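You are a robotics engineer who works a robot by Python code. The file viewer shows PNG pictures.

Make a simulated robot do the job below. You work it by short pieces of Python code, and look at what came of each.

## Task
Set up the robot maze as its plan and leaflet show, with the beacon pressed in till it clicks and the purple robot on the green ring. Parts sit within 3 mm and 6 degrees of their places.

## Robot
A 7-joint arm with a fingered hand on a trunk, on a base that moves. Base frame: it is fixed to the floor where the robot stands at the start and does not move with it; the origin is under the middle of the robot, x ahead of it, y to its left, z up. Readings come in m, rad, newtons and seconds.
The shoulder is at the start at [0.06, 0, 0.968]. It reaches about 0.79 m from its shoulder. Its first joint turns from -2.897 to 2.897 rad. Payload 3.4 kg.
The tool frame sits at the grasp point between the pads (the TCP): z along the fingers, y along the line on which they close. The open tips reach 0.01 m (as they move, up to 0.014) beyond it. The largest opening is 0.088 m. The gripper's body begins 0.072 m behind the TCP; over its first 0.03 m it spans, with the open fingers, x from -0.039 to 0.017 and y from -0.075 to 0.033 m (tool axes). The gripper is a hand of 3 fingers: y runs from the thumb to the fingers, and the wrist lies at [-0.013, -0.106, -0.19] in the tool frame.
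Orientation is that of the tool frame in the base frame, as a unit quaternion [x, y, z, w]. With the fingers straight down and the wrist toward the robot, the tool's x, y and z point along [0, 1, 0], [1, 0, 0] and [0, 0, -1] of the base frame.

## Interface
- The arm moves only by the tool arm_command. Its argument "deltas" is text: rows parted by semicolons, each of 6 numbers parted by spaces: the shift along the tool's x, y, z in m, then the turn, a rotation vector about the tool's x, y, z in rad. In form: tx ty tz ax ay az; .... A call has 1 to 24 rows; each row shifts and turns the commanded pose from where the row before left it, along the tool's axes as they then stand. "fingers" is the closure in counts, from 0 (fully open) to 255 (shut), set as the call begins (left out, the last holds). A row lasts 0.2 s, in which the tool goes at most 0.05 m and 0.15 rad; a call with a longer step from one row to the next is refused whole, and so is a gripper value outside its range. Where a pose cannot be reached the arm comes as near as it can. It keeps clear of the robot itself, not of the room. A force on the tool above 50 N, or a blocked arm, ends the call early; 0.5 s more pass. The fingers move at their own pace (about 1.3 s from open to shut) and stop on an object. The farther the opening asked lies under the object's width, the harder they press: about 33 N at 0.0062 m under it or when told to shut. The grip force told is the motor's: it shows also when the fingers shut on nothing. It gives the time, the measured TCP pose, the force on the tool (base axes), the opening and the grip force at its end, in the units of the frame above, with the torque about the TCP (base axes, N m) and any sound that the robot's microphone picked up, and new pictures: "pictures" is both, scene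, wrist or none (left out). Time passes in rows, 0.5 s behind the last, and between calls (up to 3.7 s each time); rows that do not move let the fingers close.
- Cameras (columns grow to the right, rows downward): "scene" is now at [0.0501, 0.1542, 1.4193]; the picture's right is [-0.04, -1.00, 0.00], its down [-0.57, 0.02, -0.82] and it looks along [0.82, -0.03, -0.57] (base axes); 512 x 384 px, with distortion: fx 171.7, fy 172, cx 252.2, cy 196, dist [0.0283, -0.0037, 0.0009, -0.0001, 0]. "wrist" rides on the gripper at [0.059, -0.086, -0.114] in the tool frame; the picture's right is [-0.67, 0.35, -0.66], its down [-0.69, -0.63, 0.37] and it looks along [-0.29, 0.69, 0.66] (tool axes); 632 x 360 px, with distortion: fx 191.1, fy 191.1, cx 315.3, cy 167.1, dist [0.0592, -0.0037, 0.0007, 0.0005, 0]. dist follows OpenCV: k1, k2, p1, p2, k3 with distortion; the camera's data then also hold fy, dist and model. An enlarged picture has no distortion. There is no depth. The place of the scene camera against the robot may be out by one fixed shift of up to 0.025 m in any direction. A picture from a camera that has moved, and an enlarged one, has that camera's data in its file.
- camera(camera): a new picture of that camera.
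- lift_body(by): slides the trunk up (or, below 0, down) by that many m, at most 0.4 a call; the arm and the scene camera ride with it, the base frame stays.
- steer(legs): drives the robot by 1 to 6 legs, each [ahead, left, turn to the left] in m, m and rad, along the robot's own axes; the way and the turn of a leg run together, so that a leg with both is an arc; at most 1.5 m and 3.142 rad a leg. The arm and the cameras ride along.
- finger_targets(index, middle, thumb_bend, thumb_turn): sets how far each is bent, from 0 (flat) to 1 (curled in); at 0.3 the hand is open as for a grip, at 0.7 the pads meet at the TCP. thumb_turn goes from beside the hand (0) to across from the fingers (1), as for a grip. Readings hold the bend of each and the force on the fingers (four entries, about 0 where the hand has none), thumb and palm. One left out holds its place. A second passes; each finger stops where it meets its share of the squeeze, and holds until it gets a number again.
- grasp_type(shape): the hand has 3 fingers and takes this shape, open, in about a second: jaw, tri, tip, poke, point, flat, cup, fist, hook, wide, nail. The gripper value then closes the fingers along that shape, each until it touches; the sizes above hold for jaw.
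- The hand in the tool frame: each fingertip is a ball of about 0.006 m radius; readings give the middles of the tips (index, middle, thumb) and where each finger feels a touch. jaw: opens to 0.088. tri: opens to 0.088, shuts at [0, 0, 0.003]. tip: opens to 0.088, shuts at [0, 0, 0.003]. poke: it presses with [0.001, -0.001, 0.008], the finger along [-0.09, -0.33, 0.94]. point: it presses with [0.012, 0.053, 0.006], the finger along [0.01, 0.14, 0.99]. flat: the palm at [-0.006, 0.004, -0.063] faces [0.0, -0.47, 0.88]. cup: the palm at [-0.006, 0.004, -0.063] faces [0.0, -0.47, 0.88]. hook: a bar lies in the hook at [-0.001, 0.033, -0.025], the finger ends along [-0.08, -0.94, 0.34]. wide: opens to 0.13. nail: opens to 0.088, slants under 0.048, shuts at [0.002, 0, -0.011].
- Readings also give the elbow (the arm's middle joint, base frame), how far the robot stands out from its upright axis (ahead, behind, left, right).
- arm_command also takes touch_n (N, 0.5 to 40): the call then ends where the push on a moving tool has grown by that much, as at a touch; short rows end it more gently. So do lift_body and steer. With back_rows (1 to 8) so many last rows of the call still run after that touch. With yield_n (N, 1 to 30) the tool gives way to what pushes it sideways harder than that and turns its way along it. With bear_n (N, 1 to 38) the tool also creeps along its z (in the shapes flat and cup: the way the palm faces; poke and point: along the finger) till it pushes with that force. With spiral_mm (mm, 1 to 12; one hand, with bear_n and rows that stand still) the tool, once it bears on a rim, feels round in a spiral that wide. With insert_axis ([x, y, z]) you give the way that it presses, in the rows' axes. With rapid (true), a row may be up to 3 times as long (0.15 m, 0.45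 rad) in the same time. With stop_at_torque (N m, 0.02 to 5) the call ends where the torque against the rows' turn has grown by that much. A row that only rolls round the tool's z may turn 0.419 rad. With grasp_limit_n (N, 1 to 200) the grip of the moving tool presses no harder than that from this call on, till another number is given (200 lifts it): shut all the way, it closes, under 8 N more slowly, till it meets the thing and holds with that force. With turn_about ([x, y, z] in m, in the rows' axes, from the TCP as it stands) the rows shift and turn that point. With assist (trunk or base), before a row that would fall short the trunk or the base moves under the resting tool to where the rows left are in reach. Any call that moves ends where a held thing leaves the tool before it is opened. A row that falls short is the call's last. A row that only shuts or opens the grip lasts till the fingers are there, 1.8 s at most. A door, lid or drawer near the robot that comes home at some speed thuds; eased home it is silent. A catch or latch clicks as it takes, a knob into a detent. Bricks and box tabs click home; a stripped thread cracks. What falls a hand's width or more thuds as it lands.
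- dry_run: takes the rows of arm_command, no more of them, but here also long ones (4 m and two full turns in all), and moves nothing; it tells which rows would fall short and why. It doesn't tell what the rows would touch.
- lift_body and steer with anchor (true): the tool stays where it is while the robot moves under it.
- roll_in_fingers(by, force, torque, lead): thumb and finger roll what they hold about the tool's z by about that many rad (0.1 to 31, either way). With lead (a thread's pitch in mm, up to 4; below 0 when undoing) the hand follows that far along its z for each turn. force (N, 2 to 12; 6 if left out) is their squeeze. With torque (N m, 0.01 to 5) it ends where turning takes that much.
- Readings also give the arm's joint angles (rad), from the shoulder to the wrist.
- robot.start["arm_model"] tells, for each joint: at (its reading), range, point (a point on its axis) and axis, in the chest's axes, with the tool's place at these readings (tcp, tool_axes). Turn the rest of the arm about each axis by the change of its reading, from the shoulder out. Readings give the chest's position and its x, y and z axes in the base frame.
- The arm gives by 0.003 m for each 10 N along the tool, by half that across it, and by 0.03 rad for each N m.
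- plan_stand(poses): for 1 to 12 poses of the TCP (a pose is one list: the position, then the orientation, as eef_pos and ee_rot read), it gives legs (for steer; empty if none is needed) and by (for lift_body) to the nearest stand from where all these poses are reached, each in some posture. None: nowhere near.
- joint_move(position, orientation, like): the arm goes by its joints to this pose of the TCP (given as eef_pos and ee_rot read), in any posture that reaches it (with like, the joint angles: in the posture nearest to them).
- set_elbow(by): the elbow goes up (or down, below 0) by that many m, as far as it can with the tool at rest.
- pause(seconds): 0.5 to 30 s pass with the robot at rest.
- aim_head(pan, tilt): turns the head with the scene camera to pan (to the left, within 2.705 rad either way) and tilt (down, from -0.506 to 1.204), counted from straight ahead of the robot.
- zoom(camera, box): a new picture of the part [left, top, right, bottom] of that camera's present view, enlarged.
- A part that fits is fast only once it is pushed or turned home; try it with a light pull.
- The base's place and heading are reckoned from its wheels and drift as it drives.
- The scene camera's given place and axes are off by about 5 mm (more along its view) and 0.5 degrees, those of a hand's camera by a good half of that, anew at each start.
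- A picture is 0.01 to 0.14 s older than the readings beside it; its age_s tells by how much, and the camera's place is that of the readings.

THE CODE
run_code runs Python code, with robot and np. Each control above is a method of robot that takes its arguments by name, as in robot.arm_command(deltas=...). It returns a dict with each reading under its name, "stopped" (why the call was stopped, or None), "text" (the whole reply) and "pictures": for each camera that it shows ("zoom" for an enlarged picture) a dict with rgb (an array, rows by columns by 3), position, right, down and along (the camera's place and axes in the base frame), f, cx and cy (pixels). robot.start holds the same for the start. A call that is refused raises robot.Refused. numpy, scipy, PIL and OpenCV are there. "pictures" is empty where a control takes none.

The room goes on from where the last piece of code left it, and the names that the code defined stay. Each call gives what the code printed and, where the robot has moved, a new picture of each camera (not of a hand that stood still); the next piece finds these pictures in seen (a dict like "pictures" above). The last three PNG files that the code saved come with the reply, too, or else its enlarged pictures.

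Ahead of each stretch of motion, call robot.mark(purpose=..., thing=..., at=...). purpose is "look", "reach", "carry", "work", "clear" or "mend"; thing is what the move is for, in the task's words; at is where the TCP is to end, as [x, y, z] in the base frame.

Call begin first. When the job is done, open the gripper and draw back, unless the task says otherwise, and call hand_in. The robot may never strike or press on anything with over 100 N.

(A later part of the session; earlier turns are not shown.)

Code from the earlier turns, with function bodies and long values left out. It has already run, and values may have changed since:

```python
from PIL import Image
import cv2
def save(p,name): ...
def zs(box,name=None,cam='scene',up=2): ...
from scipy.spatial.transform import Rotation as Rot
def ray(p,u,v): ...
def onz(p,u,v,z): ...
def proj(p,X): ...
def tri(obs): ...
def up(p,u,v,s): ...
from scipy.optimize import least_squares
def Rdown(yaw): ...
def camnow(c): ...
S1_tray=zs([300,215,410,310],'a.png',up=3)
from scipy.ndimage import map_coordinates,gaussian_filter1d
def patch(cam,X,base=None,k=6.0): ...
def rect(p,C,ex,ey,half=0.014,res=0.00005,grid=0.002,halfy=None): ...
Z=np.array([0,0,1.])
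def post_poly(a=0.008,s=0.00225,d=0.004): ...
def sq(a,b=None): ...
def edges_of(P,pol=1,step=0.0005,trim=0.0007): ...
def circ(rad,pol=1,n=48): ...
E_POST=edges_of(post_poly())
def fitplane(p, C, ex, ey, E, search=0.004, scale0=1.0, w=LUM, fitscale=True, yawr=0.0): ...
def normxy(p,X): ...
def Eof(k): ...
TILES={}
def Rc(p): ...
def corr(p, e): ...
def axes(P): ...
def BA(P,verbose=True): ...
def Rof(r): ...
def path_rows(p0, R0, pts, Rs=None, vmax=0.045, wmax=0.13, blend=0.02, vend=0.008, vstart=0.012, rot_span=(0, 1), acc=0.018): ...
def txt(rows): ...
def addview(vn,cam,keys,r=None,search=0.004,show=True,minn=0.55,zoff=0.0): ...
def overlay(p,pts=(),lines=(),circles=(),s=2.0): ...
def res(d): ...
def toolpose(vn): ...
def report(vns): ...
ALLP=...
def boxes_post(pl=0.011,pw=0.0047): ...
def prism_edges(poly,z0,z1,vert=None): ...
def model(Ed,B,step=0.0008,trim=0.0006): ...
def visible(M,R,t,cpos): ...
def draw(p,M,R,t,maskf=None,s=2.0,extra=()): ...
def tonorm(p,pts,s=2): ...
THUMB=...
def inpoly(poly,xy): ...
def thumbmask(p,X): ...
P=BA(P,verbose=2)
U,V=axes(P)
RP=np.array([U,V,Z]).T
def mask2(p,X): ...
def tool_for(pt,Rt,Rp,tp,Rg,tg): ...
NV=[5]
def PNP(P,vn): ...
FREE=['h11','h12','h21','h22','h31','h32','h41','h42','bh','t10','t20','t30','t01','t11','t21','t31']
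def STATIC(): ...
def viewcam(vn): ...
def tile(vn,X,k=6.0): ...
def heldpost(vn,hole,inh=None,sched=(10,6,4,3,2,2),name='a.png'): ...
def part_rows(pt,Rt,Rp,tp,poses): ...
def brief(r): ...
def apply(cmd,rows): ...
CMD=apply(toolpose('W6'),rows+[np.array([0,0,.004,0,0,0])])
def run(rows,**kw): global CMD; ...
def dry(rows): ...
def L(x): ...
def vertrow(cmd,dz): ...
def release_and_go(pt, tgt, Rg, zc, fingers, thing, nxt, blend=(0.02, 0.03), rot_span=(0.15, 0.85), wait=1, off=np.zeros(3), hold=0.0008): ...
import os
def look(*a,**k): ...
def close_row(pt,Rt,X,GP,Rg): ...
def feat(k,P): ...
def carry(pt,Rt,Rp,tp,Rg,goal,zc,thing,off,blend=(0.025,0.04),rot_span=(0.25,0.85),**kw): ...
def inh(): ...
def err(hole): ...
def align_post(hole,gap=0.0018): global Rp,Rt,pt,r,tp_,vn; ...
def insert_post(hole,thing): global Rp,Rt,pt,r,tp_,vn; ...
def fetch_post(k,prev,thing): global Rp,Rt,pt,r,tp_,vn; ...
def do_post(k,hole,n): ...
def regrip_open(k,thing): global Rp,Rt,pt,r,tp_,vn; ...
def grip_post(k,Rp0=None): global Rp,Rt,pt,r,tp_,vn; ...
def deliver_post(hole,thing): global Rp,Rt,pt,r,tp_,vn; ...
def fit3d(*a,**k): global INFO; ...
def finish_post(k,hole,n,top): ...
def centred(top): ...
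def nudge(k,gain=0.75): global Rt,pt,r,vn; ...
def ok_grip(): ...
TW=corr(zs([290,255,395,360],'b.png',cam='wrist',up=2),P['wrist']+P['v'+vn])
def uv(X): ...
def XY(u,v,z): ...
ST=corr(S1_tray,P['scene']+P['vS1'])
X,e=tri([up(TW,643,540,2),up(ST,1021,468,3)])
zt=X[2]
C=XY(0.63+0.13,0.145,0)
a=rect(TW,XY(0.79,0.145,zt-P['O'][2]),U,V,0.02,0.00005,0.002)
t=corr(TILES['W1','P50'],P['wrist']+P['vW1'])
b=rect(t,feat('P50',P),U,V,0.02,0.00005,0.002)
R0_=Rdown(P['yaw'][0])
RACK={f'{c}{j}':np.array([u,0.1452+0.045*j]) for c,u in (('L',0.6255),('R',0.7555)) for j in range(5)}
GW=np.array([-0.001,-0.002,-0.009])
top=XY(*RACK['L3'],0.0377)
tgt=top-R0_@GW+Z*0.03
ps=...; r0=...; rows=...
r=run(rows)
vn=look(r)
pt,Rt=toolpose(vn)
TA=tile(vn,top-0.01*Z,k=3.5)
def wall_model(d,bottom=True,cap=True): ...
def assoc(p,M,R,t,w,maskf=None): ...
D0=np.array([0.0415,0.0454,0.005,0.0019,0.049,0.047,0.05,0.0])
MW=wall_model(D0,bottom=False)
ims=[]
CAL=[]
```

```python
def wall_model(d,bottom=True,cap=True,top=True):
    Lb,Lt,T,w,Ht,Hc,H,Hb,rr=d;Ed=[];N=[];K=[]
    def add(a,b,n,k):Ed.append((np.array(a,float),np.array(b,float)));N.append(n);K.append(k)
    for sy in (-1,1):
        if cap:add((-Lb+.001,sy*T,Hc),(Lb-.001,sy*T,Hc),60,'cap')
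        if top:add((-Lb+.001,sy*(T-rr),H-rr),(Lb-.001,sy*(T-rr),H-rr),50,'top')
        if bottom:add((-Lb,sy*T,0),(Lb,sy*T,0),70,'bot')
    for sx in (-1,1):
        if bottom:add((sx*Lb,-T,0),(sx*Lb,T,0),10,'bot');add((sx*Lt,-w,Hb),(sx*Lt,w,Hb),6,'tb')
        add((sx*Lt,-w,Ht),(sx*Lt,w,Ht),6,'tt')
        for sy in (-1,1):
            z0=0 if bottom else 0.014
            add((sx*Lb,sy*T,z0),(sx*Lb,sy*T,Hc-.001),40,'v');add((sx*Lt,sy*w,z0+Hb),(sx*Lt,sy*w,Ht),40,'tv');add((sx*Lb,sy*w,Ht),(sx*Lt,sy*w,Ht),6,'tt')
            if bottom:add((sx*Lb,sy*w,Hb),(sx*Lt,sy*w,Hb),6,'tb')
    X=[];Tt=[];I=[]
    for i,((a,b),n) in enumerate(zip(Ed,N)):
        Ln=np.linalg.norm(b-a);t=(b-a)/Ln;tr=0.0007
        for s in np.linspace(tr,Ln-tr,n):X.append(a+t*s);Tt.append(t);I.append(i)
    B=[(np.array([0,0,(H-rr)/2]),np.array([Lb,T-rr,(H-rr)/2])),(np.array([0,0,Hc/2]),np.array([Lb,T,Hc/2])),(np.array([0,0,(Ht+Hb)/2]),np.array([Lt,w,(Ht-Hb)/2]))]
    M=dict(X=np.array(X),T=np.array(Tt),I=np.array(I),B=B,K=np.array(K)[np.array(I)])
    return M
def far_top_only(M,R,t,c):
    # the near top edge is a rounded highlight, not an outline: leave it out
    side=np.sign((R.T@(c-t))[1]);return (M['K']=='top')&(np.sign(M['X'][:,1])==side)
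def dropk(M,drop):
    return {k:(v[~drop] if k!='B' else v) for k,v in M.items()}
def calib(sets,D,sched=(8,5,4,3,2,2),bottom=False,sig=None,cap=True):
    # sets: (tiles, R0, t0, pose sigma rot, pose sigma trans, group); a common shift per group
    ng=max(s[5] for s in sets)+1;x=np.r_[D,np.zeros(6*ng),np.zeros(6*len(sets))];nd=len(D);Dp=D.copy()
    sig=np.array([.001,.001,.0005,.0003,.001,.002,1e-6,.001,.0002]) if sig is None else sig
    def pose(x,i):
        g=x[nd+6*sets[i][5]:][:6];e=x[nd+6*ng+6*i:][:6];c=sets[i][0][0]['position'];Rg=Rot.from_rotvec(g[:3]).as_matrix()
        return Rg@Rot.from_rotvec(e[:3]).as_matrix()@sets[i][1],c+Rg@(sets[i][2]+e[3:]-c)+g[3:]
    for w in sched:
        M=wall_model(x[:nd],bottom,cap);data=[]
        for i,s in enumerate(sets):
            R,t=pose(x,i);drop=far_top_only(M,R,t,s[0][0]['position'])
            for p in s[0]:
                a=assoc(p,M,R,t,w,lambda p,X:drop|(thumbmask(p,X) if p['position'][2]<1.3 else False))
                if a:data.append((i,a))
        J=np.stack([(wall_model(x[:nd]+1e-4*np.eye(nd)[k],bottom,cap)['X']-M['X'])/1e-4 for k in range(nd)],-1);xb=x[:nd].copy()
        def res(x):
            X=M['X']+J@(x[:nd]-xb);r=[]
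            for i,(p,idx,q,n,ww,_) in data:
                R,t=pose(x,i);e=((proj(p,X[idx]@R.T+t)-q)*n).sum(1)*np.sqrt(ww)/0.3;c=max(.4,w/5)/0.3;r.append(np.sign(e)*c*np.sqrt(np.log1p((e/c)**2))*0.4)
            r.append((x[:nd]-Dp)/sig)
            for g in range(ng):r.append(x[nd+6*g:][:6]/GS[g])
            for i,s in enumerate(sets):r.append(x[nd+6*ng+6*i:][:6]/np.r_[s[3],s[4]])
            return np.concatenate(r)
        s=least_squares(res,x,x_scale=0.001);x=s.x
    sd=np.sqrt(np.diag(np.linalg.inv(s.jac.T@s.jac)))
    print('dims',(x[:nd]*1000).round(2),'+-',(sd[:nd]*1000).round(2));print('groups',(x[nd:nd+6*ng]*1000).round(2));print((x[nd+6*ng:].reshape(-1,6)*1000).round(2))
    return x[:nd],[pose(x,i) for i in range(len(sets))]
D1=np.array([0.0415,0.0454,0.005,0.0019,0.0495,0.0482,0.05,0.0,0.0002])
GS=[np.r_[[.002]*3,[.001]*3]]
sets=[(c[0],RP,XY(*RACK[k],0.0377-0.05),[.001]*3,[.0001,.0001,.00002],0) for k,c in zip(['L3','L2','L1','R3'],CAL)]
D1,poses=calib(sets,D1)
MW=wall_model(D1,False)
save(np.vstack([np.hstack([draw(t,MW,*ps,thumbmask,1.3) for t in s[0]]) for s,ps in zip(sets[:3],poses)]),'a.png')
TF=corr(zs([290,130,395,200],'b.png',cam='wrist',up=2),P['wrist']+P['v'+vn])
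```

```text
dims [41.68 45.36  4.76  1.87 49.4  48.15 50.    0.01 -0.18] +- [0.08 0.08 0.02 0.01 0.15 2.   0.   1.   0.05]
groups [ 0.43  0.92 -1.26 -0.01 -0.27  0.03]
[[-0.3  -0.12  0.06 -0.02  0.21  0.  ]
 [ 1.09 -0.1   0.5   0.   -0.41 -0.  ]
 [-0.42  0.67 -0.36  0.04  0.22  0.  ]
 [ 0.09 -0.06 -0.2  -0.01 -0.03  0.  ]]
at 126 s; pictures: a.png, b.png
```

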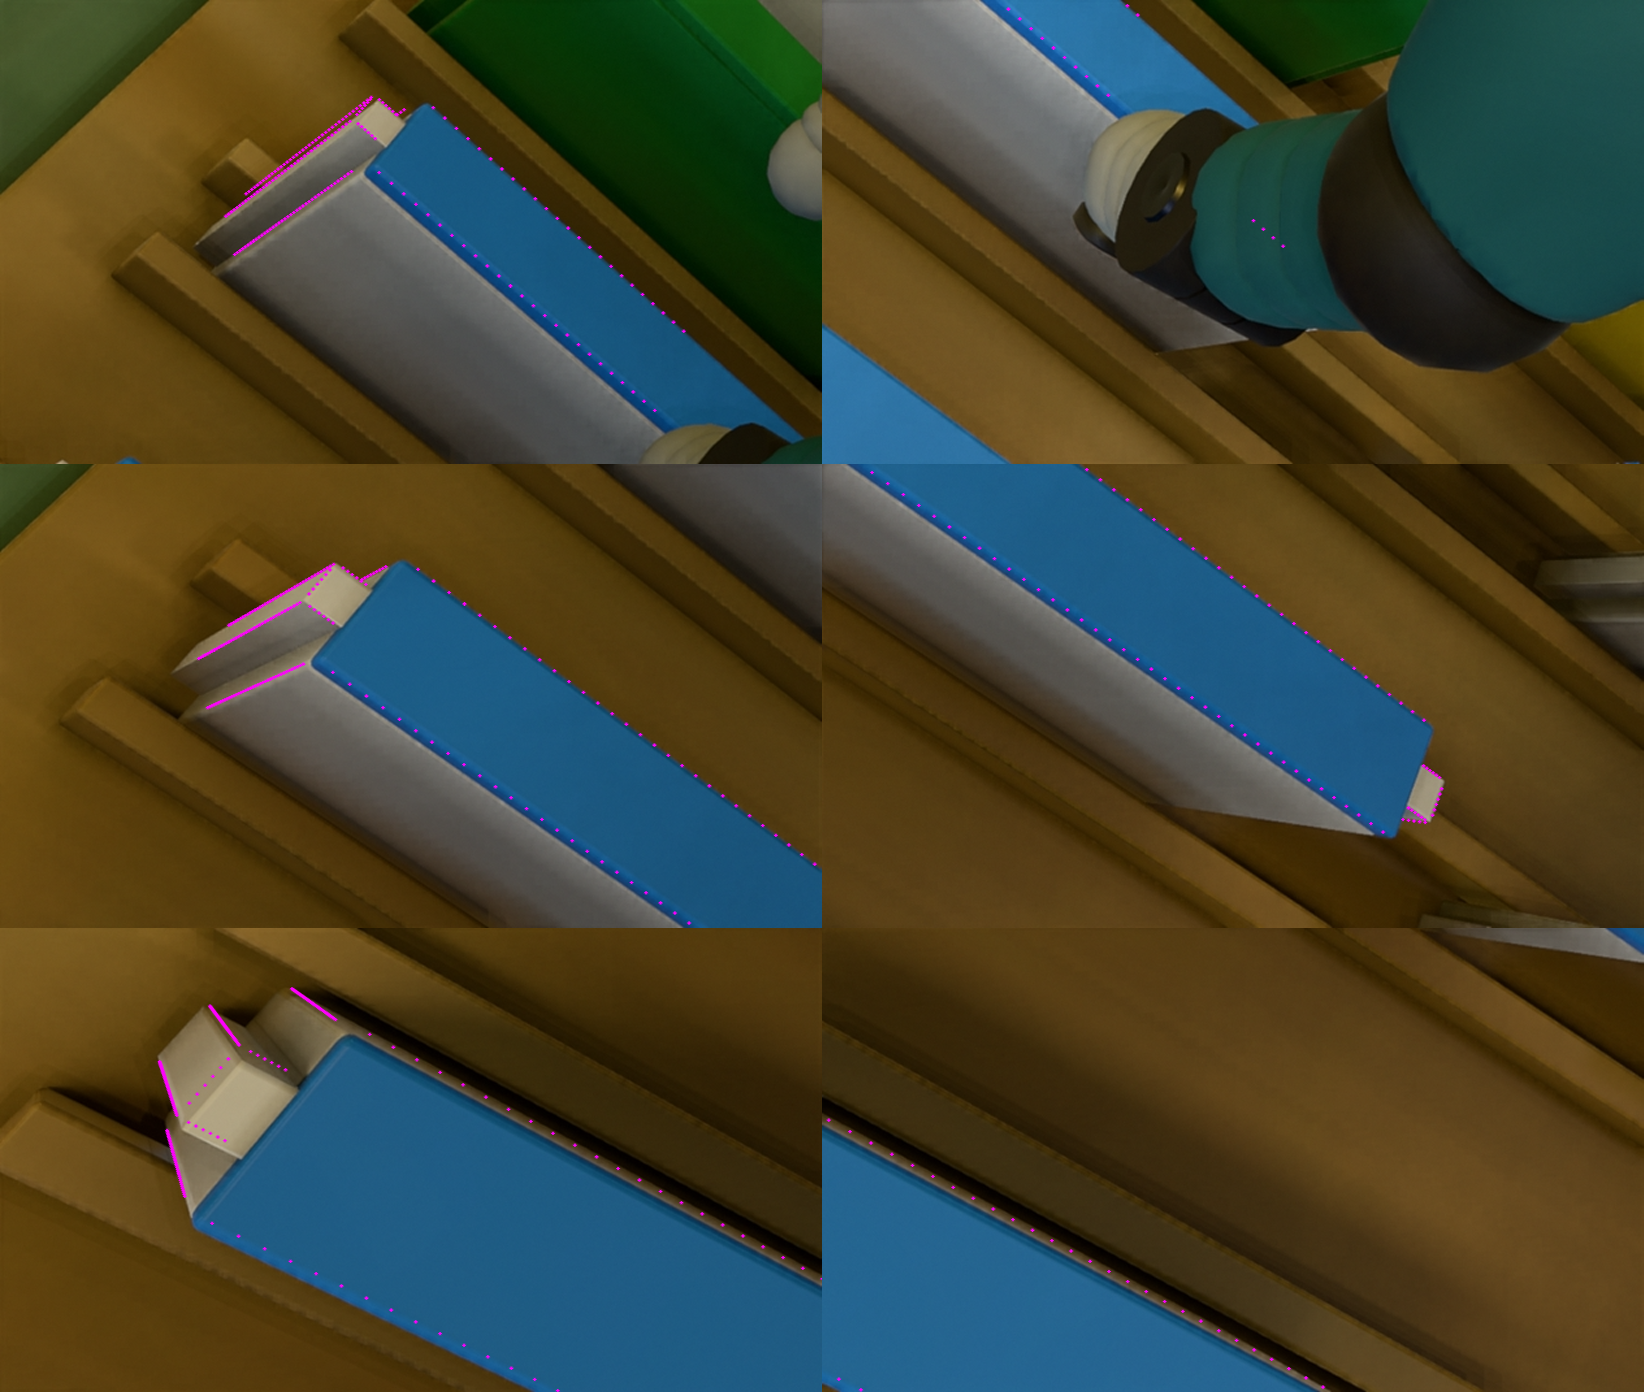

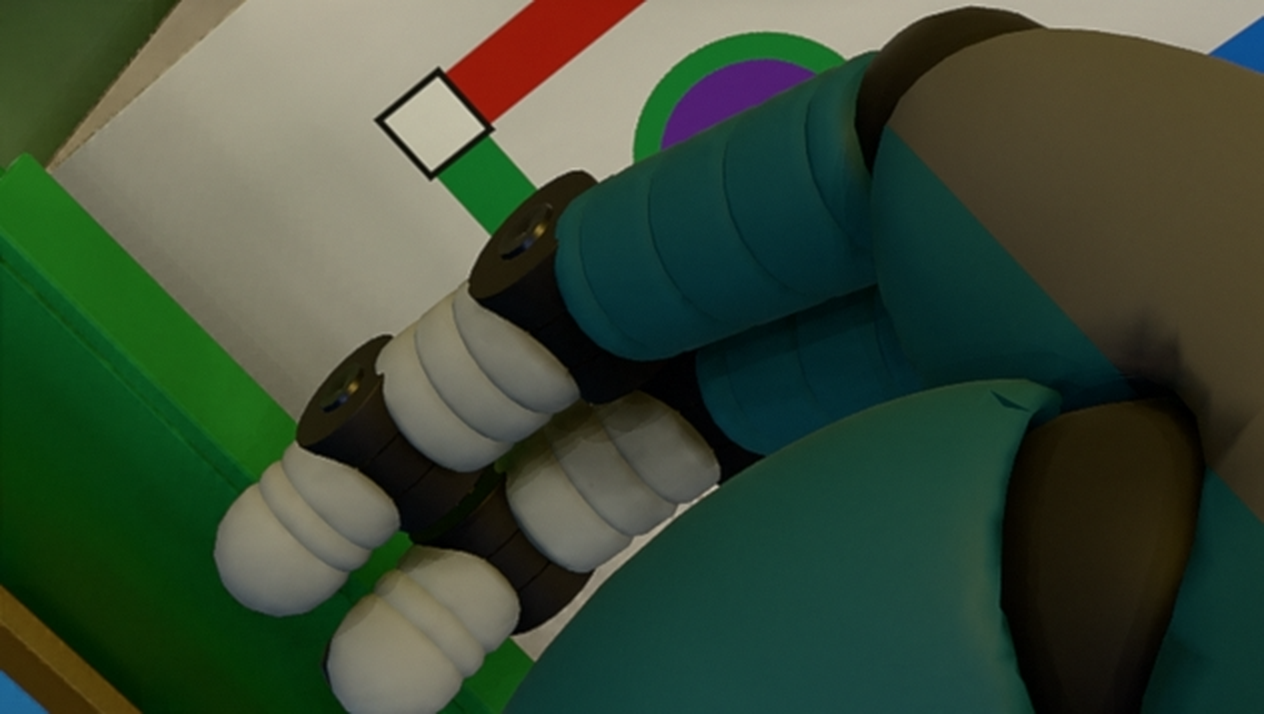

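```python
def on_tool_x(p,u,v,x):
    o,d=ray(p,u,v);o=Rt.T@(o-pt);d=Rt.T@d;return o+d*(x-o[0])/d[0]
for n,(u,v),xs in [('tip',(283,548),(0.0048,)),('DIP',(341,395),(0.013,0.015)),('DIP rim',(312,400),(0.013,0.015)),('DIP rim2',(345,350),(0.013,0.015)),('PIP',(525,231),(0.015,0.017))]:
    print(n,[on_tool_x(*up(TF,u,v,2),x).round(4) for x in xs])
print(Rt.T@(poses[0][1]+0.05*Z-pt))
```

```text
tip [array([0.0048, 0.0191, 0.0035])]
DIP [array([ 0.013 ,  0.0231, -0.0104]), array([ 0.015 ,  0.0184, -0.015 ])]
DIP rim [array([ 0.013 ,  0.0252, -0.0056]), array([ 0.015 ,  0.0204, -0.0104])]
DIP rim2 [array([ 0.013 ,  0.0315, -0.0065]), array([ 0.015 ,  0.0263, -0.0112])]
PIP [array([ 0.015 ,  0.0293, -0.0307]), array([ 0.017 ,  0.024 , -0.0346])]
[ 0.0001 -0.0029  0.0203]
at 126 s; pictures: none, as the robot has not moved
```

```python
GW=np.array([-0.001,-0.0025,-0.012])
top=poses[0][1]+0.05*Z;tgt=top-R0_@GW
rows,ps=path_rows(pt,Rt,[tgt+Z*0.015,tgt],R0_,blend=0.005,vstart=0.01,vend=0.005,acc=0.006,rot_span=(0,0.6))
r=run(rows,fingers=192);print(r['fingertips'])
vn=look(r);pt,Rt=toolpose(vn);print('cmd-vis',(CMD[0]-pt)*1000,Rt.T@(top-pt))
CAL2={k:[tile(vn,XY(*RACK[k],0.02)+s*0.03*U) for s in (-1,1)] for k in ['L3','L2','R3']};VN2=vn
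r=run([np.zeros(6)],fingers=255,grasp_limit_n=10);print(r['fingertips'])
vn=look(r);pt,Rt=toolpose(vn);print('cmd-vis',(CMD[0]-pt)*1000,Rt.T@(top-pt))
TG=tile(vn,top-0.02*Z,k=2.7);Image.fromarray(TG['rgb']).resize((1264,714),Image.LANCZOS).save('a.png')
```

```text
stopped: None | eef_pos: [0.9644, 0.0462, 0.8236] | wrist_force: [-1.0, -1.4, 0.4] | moment: [0.02, 0.0, 0.02] | width: 0.0236 | finger_force: 0.0 | finger forces: [0.0, 0.0, 0.1, 0.0, 0.0, 0.1] | joint angles: [0.059, 0.679, -0.461, 1.534, 1.033, 0.567, -1.115] | trunk travel left (down, up): [-0.441, 0.149]
   read-cmd [-0.2 -1.2 -0.3] [ 2.5  5.  -2.7]
[[0.0045, 0.0168, 0.0028], [-0.0096, 0.0162, 0.003], [0.0002, -0.0169, 0.0026]]
W55 ['P53'] res 0.1 e [-0.5  1.2  0.5  0.9  0.1  0.6] sd [0.62 0.64 0.84]
cmd-vis [-1.0119  3.9493  2.5952] [-0.0003 -0.003  -0.013 ]
stopped: None | eef_pos: [0.9646, 0.0461, 0.8247] | wrist_force: [0.2, 0.1, 0.6] | mean force: [0.01, -0.09, 0.13] | moment: [-0.02, 0.0, 0.01] | width: 0.007 | finger_force: 10.2 | finger forces: [3.0, 2.4, 0.2, 0.0, 5.4, 0.1] | joint angles: [0.059, 0.677, -0.461, 1.534, 1.031, 0.569, -1.115] | trunk travel left (down, up): [-0.441, 0.149]
   read-cmd [ 0.  -1.3  0.8] [ 2.9  2.2 -2.7]
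[[0.0059, 0.0078, 0.0027], [-0.0089, 0.0089, 0.0038], [-0.0006, -0.0105, 0.0021]]
W56 ['P53'] res 0.1 e [-0.7  1.7  0.7  1.4  0.2  0.9] sd [0.67 0.66 0.9 ]
cmd-vis [-1.0309  3.5015  2.2449] [-0.0007 -0.0032 -0.0126]
at 129 s; pictures: scene, wrist, a.png
```

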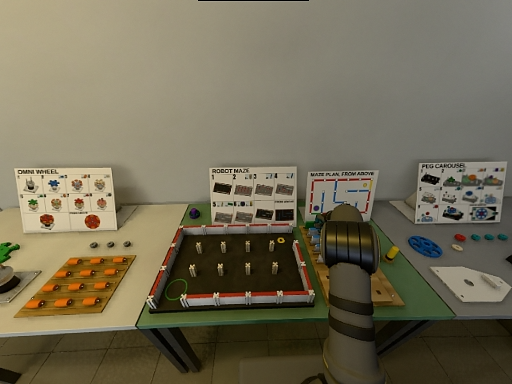

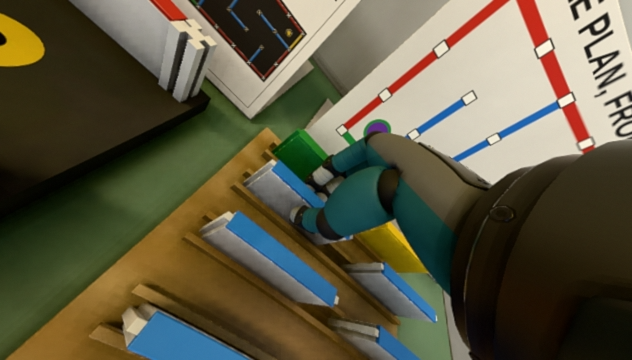

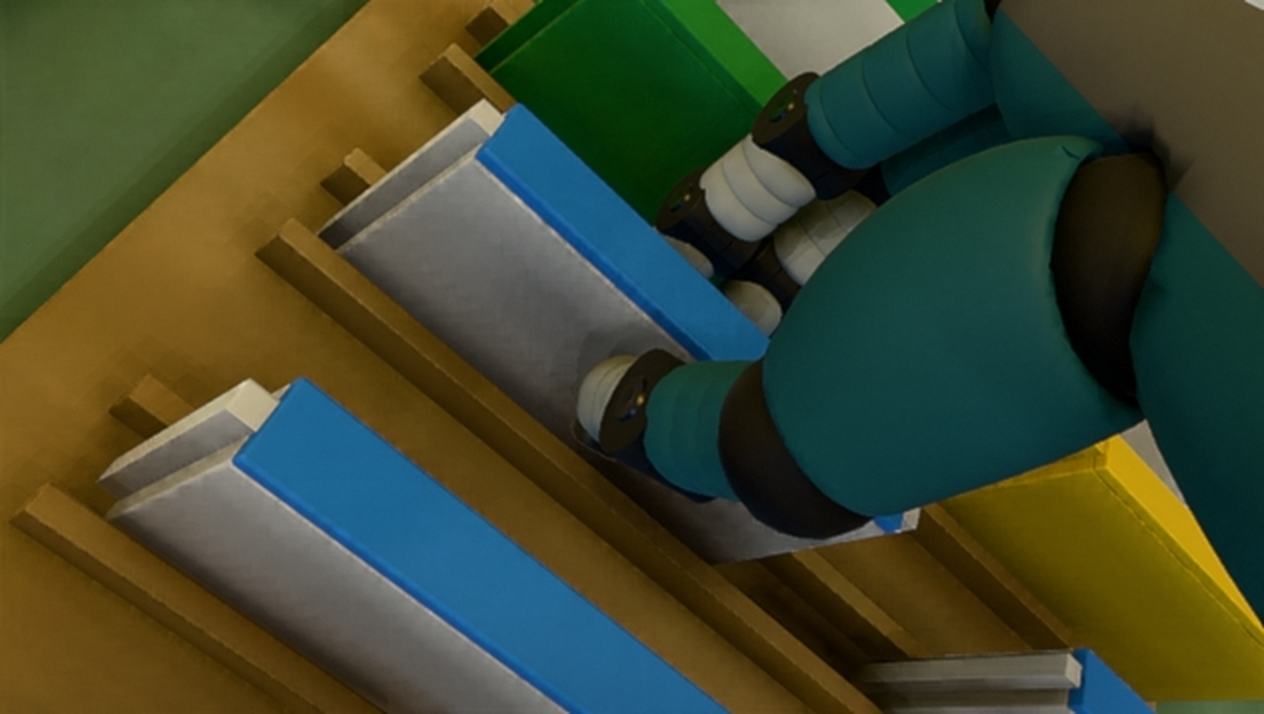

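```python
Rp=RP.copy();tp_=top-0.05*Z;I=inh()
goal=XY(0.35,0.2,0.059)
r=carry(pt,Rt,Rp,tp_,RP,goal,0.915,'wall 1',np.array([0,0.0025,0.001]),blend=(0.03,0.02));print(r['fingertips'])
vn=look(r);pt,Rt=toolpose(vn);print('cmd-vis',(CMD[0]-pt)*1000)
Rp=Rt@I[0];tp_=pt+Rt@I[1]
TG=tile(vn,tp_+0.02*Z,k=2.7);Image.fromarray(TG['rgb']).resize((1264,714),Image.LANCZOS).save('a.png')
SS=patch('scene',tp_+0.02*Z,corr(camnow('scene'),P['scene']));Image.fromarray(SS['rgb']).resize((1280,960),Image.LANCZOS).save('b.png')
```

```text
stopped: None | eef_pos: [0.8113, 0.2863, 0.8941] | wrist_force: [0.2, -0.8, 0.5] | moment: [0.03, 0.0, 0.01] | width: 0.0065 | finger_force: 10.2 | finger forces: [5.0, 3.7, 0.0, 0.0, 8.5, 0.0] | joint angles: [-1.096, 0.239, -0.899, 1.972, 0.063, 0.391, 0.232] | trunk travel left (down, up): [-0.441, 0.149]
   read-cmd [-1.2 -2.7  0.1] [ 1.  -3.2  2.9]
[[0.0043, 0.0083, 0.0022], [-0.0085, 0.0077, 0.0034], [-0.0001, -0.0086, 0.0022]]
W57 ['P23', 'P33', 'P52'] res 0.2 e [0.9 0.7 0.3 0.6 0.1 1.5] sd [0.5  0.47 0.12]
cmd-vis [0.3259 4.3308 1.2522]
at 132 s; pictures: scene, wrist, a.png, b.png
```

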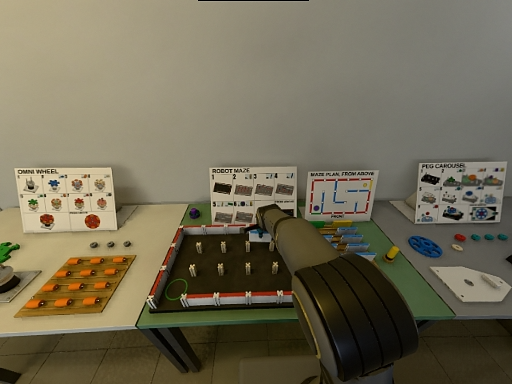

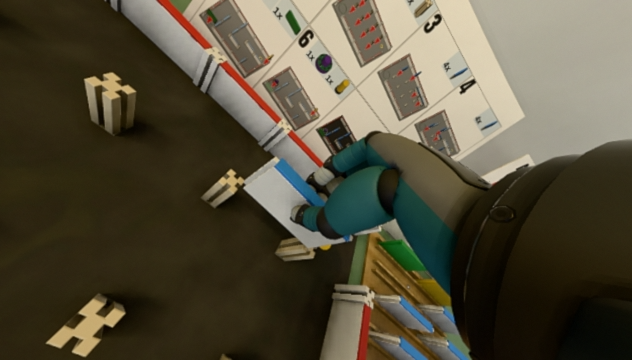

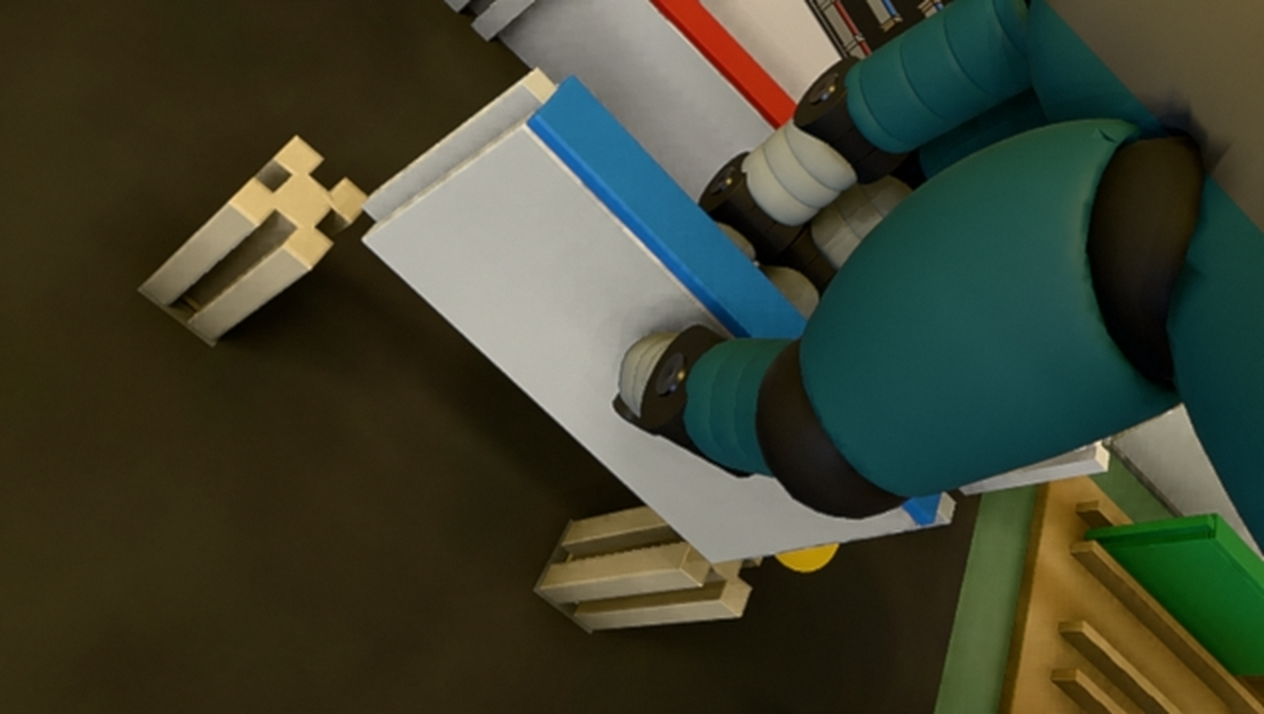

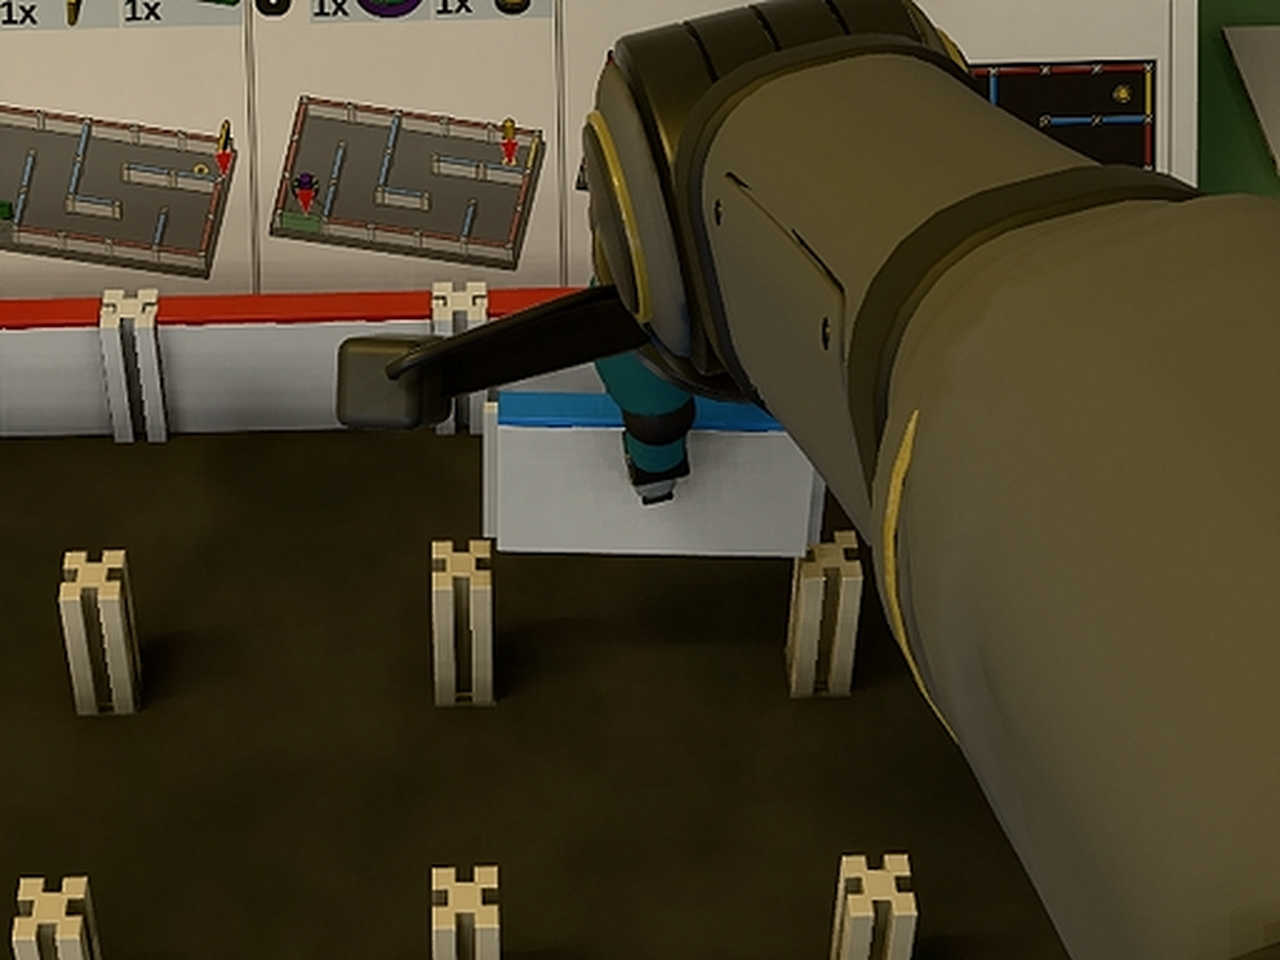

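```python
_feat2=feat
def feat(k,P):
    if k[0]=='q':return np.r_[P[k],P['O'][2]+0.05]
    return _feat2(k,P)
QY={}
for i in range(1,5):
    for j in (1,2):P[f'q{i}{j}']=feat(f'h{i}{j}',P)[:2].copy();QY[f'q{i}{j}']=0.
QK=[k for k in P if k[0]=='q']
def scene_look():
    global P
    NV[0]+=1;sv=f'S{NV[0]}';addview(sv,'scene',ALLP,None,show=False,minn=0.7);P=PNP(P,sv)
    if os.path.exists('m.png'):os.remove('m.png')
    return sv
def measure_posts(vn,keys,minn=0.6,upd=True):
    for k in keys:
        X=feat(k,P);t=tile(vn,X);f=fitplane(t,X,U,V,E_POST,0.002,fitscale=False,yawr=0.06)
        ok=f['n']>minn
        print(vn,k,(uv(f['C'])[:2]*1000-np.array([int(k[1]),int(k[2])])*100*P['pitch'][0]/0.1).round(2),np.degrees(f['yaw']).round(1),round(f['n'],2),'' if ok else 'REJ')
        if ok and upd:P[k]=f['C'][:2].copy();QY[k]=f['yaw']
sv=scene_look();measure_posts(sv,QK)
def STATIC():return ALLP+FREE+QK
vn=look(r);measure_posts(vn,['q32','q22','q31','q42'],upd=False)
pt,Rt=toolpose(vn)
```

```text
S58 ['P00', 'P01', 'P02', 'P03', 'P10', 'P20', 'P30', 'P40'] res 0.4 e [-0.6 -0.   0.1  0.  -0.1  0.1] sd [0.68 0.63 0.45]
S58 q11 [0.12 0.16] 1.3 0.89 
S58 q12 [ 0.05 -0.2 ] 2.5 0.78 
S58 q21 [0.23 0.13] -0.6 0.84 
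S58 q22 [-0.31 -0.44] -0.3 0.72 
S58 q31 [-0.22  0.  ] 0.4 0.78 
S58 q32 [-0.32  0.09] 0.1 0.78 
S58 q41 [-0.27  0.15] 0.2 0.84 
S58 q42 [0.16 0.05] -0.5 0.58 REJ
W59 ['P23', 'P33', 'P52', 'q22', 'q31', 'q32'] res 1.2 e [0.8 1.3 0.2 0.4 0.  1.5] sd [0.24 0.2  0.08]
W59 q32 [-0.35  0.1 ] -0.1 0.9 
W59 q22 [-0.28 -0.36] -0.0 0.83 
W59 q31 [-0.22 -0.02] 0.0 0.96 
W59 q42 [0.12 0.09] -0.0 0.41 REJ
at 132 s; pictures: 1234_zoom.png, 1235_zoom.png, 1236_zoom.png
```

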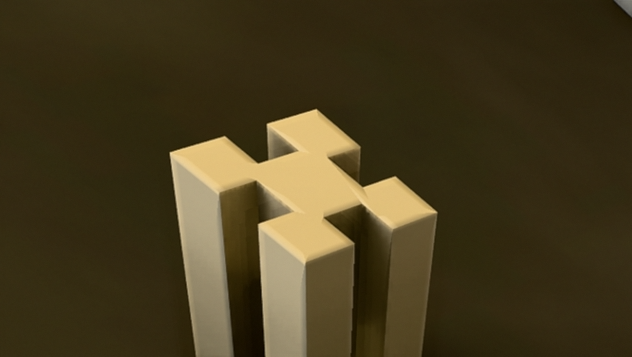

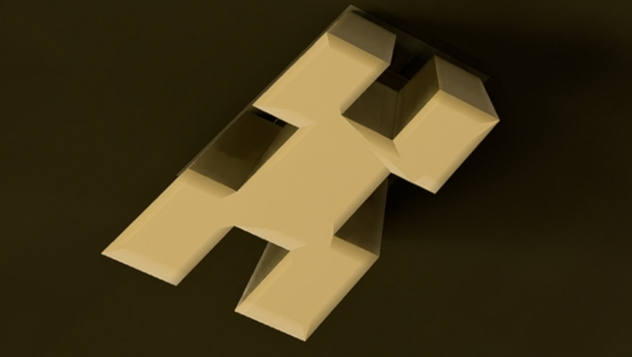

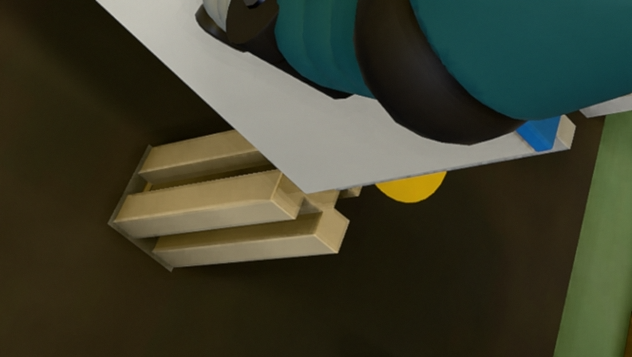

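```python
P['q42']=XY(0.4*P['pitch'][0]/0.1+0.00014,0.2*P['pitch'][0]/0.1+0.00007,0)[:2]
_wm=wall_model
def wall_model(d,bottom=True,cap=True,top=True):
    M=_wm(d,bottom,cap,top);Lb,Lt,T,w,Ht,Hc,H,Hb,rr=d
    M['B']=[(np.array([0,0,0.0238]),np.array([Lb,T,0.0238])),(np.array([0,0,0.0248]),np.array([Lb,T-0.0006,0.0248])),(np.array([0,0,(Ht+Hb)/2]),np.array([Lt,w,(Ht-Hb)/2]))]
    return M
THUMB_POST=THUMB
THUMB=tonorm(TG,[(605,395),(615,350),(645,324),(700,316),(738,330),(798,330),(830,250),(900,180),(1400,50),(1400,420),(1170,416),(1000,480),(902,508),(860,526),(798,514),(758,486),(698,470),(636,436)])
THUMB_WALL=THUMB
def wtiles(vn,Rp,tp):return [tile(vn,tp+0.022*Rp[:,2]+s*0.032*Rp[:,0]) for s in (-1,1)]
tl=wtiles(vn,Rp,tp_);ts_=tile(sv,tp_+0.025*Z)
D2=np.array([0.0416,0.0454,0.005,0.0019,0.0494,0.0482,0.05,0.0,0.0002])
def wall_fit(tiles,D,R,t,sched,prior=(0.1,0.003),t0=None,bottom=True):
    M=wall_model(D,bottom);M=dropk(M,far_top_only(M,R,t,tiles[0]['position']))
    return fit3d(tiles,M,R,t,mask2,sched=sched,prior=prior,t0=t0)+(M,)
Rq,tq,info,M=wall_fit(tl,D2,Rp,tp_,(40,30,20,14,10,6,4,3))
print(info,np.degrees(Rot.from_matrix(RP.T@Rq).as_rotvec()),uv(tq))
GS=[np.r_[[1e-5]*3,[1e-5]*3]]
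D2,ps=calib([(tl+[ts_],Rq,tq,[.1]*3,[.005]*3,0)],D2,bottom=True,sched=(5,4,3,2,2),sig=np.array([.0005,.0005,.0002,.0002,.001,.001,1e-6,.001,.0003]))
Rq,tq=ps[0];M=wall_model(D2);M=dropk(M,far_top_only(M,Rq,tq,tl[0]['position']))
print(np.degrees(Rot.from_matrix(RP.T@Rq).as_rotvec()),uv(tq),Rt.T@(tq+0.05*Rq[:,2]-pt))
save(np.vstack([draw(t,M,Rq,tq,thumbmask,2) for t in tl]),'a.png')
save(draw(ts_,M,Rq,tq,None,8)[1100:2000,1400:2800],'b.png')
```

```text
{'med': 0.37, 'inl': 0.67, 'n': 374} [-1.3588  0.3898 -2.8618] [0.3518 0.1999 0.0585]
dims [41.51 45.17  5.08  1.88 48.49 47.15 50.    1.6   0.42] +- [0.04 0.04 0.05 0.03 0.13 0.13 0.   0.11 0.07]
groups [-0. -0. -0. -0.  0.  0.]
[[ 0.91 10.53  1.89 -0.68  0.14  1.25]]
[-1.9295  0.5915 -2.7531] [0.3514 0.1993 0.0597] [-0.0011 -0.0014 -0.0136]
at 132 s; pictures: a.png, b.png
```

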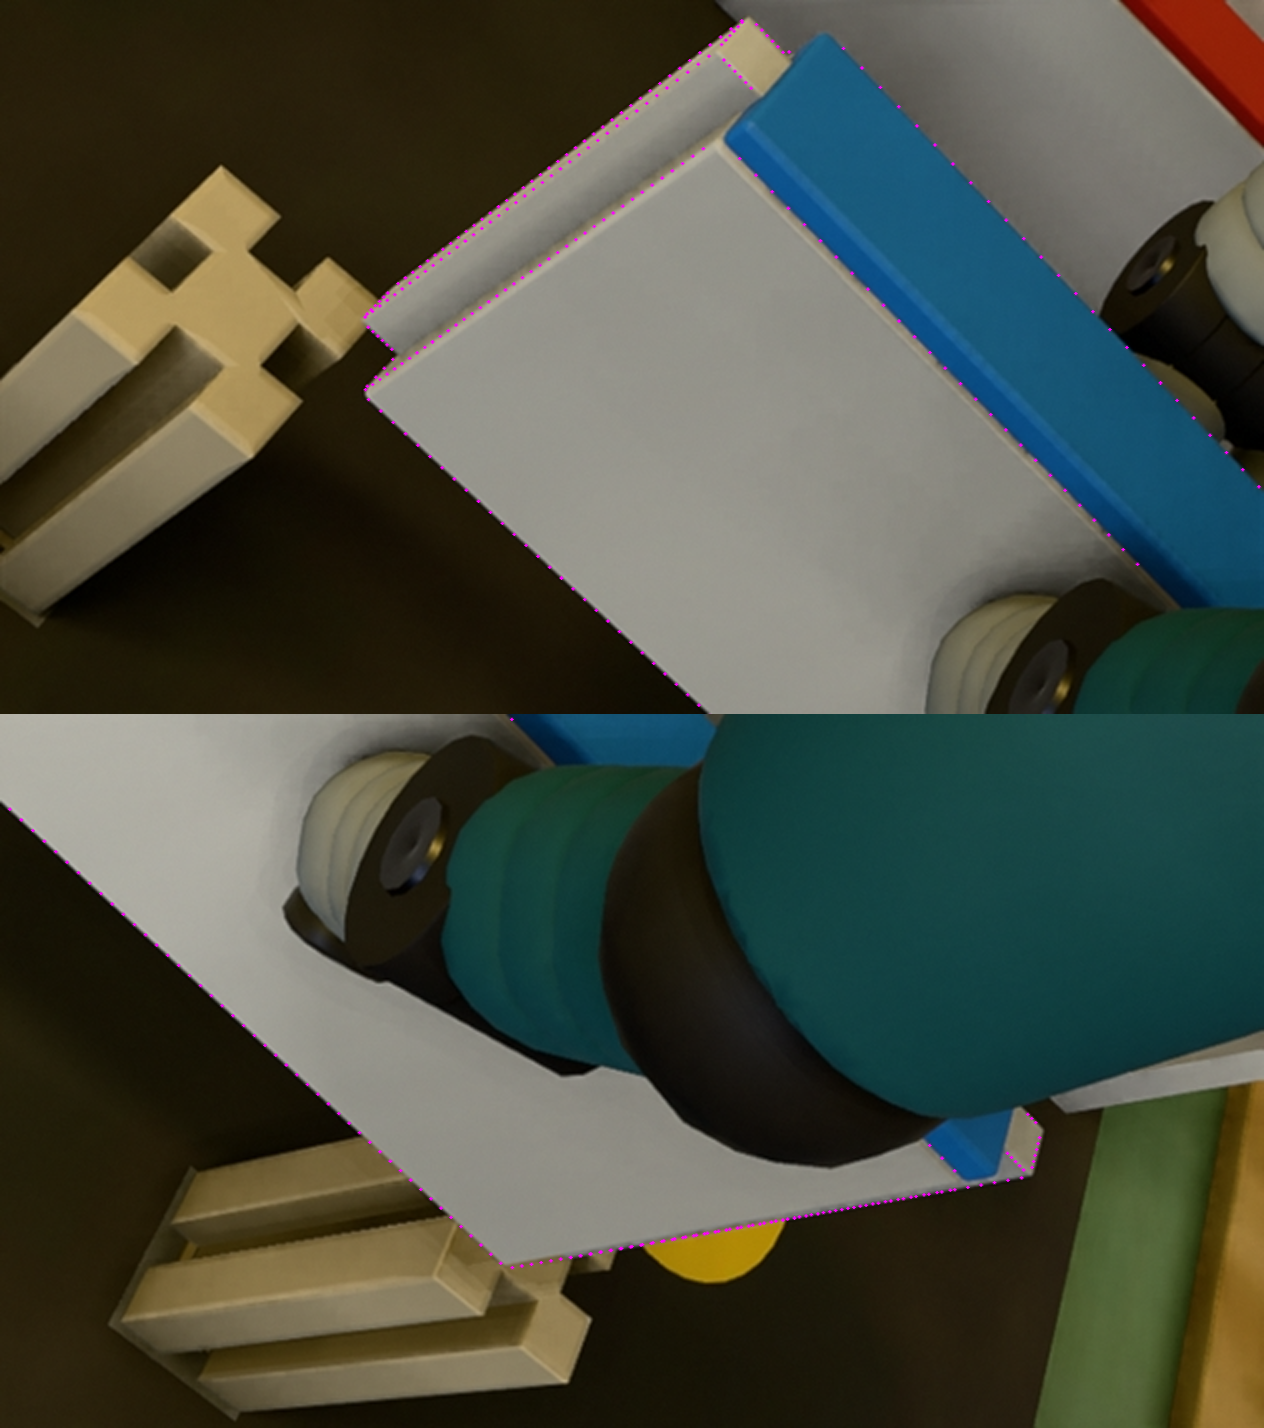

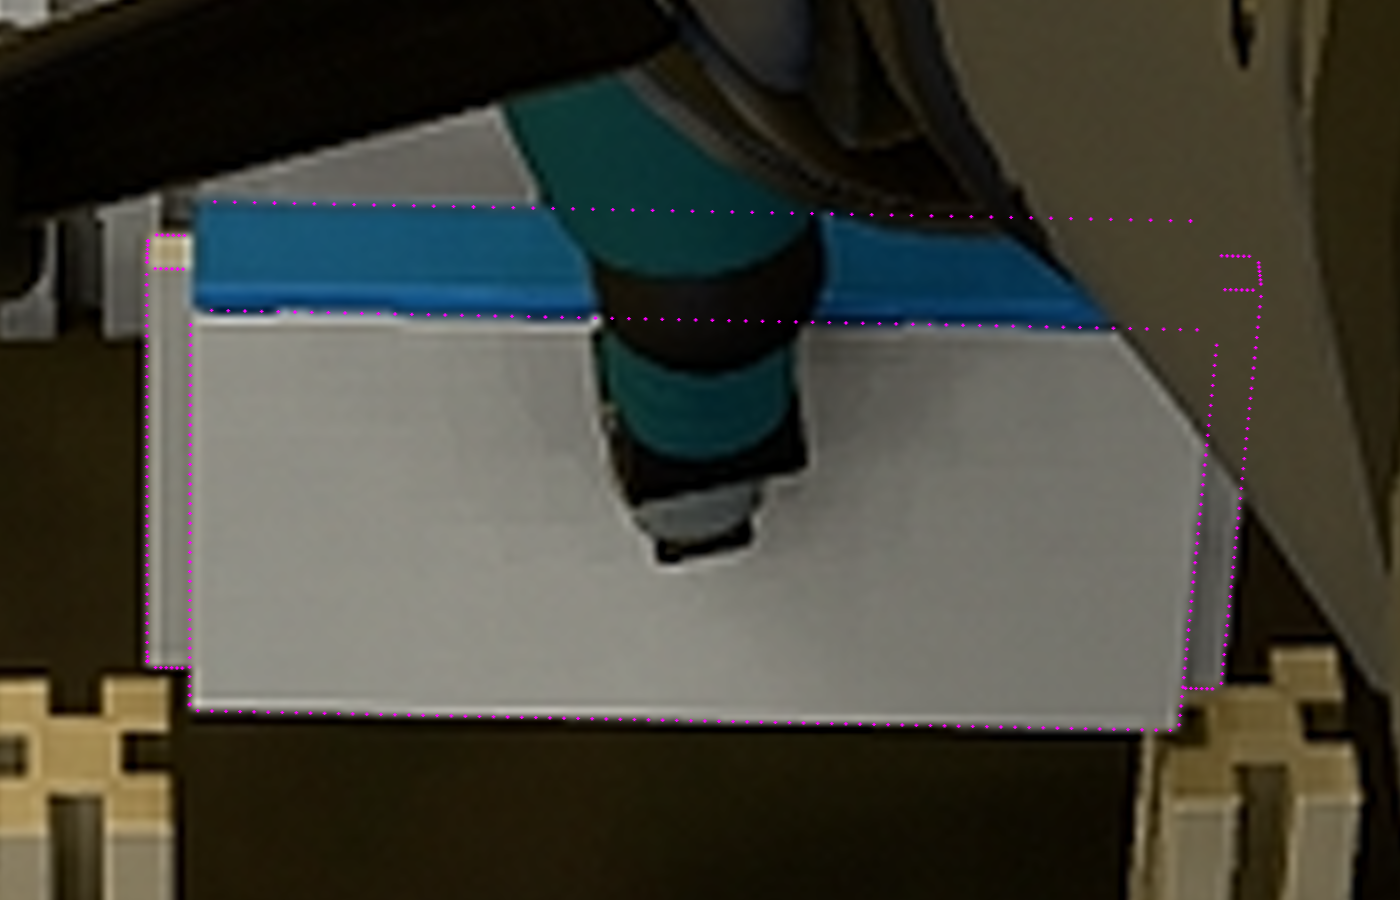

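```python
D3=np.array([0.0415,0.0452,0.005,0.00187,0.0485,0.0472,0.05,0.0015,0.0004])
D3,ps=calib([(tl+[ts_],Rq,tq,[.1]*3,[.005]*3,0)],D3,bottom=True,sched=(3,2,2),sig=np.array([.0001,.0001,1e-6,.00003,.00003,.001,1e-6,.00003,.0003]))
Rq,tq=ps[0];print(np.degrees(Rot.from_matrix(RP.T@Rq).as_rotvec()),uv(tq)*1000)
for tt in (tl,tl+[ts_]):
    a,b,info,M=wall_fit(tt,D3,Rq,tq,(4,3,2,2));print(info,np.degrees(Rot.from_matrix(RP.T@a).as_rotvec()),uv(b)*1000)
save(draw(tl[0],M,a,b,thumbmask,1),'a.png')
```

```text
dims [41.5  45.16  5.    1.85 48.5  47.05 50.    1.51  0.38] +- [0.04 0.04 0.   0.02 0.03 0.06 0.   0.03 0.03]
groups [-0. -0. -0. -0.  0.  0.]
[[ 0.23  1.04  0.18 -0.12  0.    0.08]]
[-1.984   0.619  -2.7425] [351.3937 199.1519  59.7957]
{'med': 0.14, 'inl': 0.94, 'n': 378} [-1.9787  0.615  -2.7244] [351.3877 199.1333  59.8389]
{'med': 0.16, 'inl': 0.85, 'n': 704} [-1.9847  0.6178 -2.743 ] [351.3942 199.1513  59.7966]
at 132 s; pictures: a.png
```

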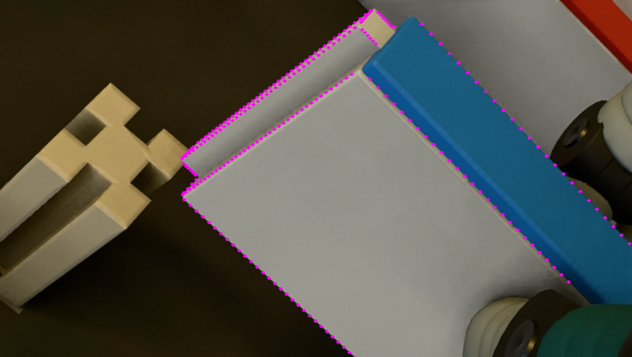

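```python
def slot(a,b):
    A,B=feat(a,P),feat(b,P);x=(B-A)*[1,1,0];x/=np.linalg.norm(x);c=(A+B)/2;c[2]=P['O'][2];return np.stack([x,np.cross(Z,x),Z],1),c
def werr(S,show=True):
    Rg,c=S;e=np.array([Rg.T@(tp_+s*0.0434*Rp[:,0]-c)-[s*0.0434,0,0] for s in (-1,1)])*1000;a=np.degrees(Rot.from_matrix(Rg.T@Rp).as_rotvec())
    if show:print('   ends',e[0].round(2),e[1].round(2),'rot',a.round(2))
    return e,a
DW=D3
def heldwall(vn,I,S,sched=(14,10,6,4,3,2,2),name='a.png',scene=False):
    global pt,Rt,Rp,tp_
    pt,Rt=toolpose(vn);Rp=Rt@I[0];tp_=pt+Rt@I[1];tl=wtiles(vn,Rp,tp_)
    Rp,tp_,info,M=wall_fit(tl,DW,Rp,tp_,sched);print(info,'top in tool',(Rt.T@(tp_+0.05*Rp[:,2]-pt)*1000).round(2));werr(S)
    if name:save(np.hstack([draw(t,M,Rp,tp_,thumbmask,1.2) for t in tl]),name)
def align_wall(S,z1=0.0515):
    global r,vn
    Rg,c=S;z0=tp_[2]-c[2];d=(tp_-c)*[1,1,0]
    Rh=Rot.from_rotvec(0.35*Rot.from_matrix(Rp@Rg.T).as_rotvec()).as_matrix()@Rg
    rows,pe=part_rows(pt,Rt,Rp,tp_,[(Rh,c+0.3*d+Z*(0.65*z0+0.35*z1)),(Rg,c+Z*(0.25*z0+0.75*z1)),(Rg,c+Z*z1)])
    I=inh();r=run(rows);vn=look(r);heldwall(vn,I,S)
Rp,tp_=Rq,tq
S=slot('q32','q42');werr(S);align_wall(S)
```

```text
ends [ 1.06  0.87 60.23] [ 0.96 -3.28 59.36] rot [-1.98  0.62 -2.73]
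stopped: None | eef_pos: [0.81, 0.2875, 0.8869] | wrist_force: [-0.1, -0.2, -0.3] | moment: [-0.03, 0.01, -0.05] | width: 0.0065 | finger_force: 10.2 | finger forces: [4.8, 4.0, 0.1, 0.0, 8.8, 0.0] | joint angles: [-1.077, 0.232, -0.871, 2.012, 0.07, 0.311, 0.182] | trunk travel left (down, up): [-0.441, 0.149]
   read-cmd [-2.  -3.   1.1] [ 0.2 -5.8  2.4]
W60 ['P23', 'P33', 'P52', 'P53', 'q22', 'q31', 'q32'] res 1.3 e [0.6 1.2 0.5 0.5 0.5 0.1] sd [0.19 0.18 0.06]
{'med': 0.13, 'inl': 0.94, 'n': 378} top in tool [ -0.87  -1.72 -13.68]
   ends [-0.12  0.66 52.06] [-0.12  1.26 52.8 ] rot [ 0.61 -0.49  0.39]
at 132 s; pictures: scene, wrist, a.png
```

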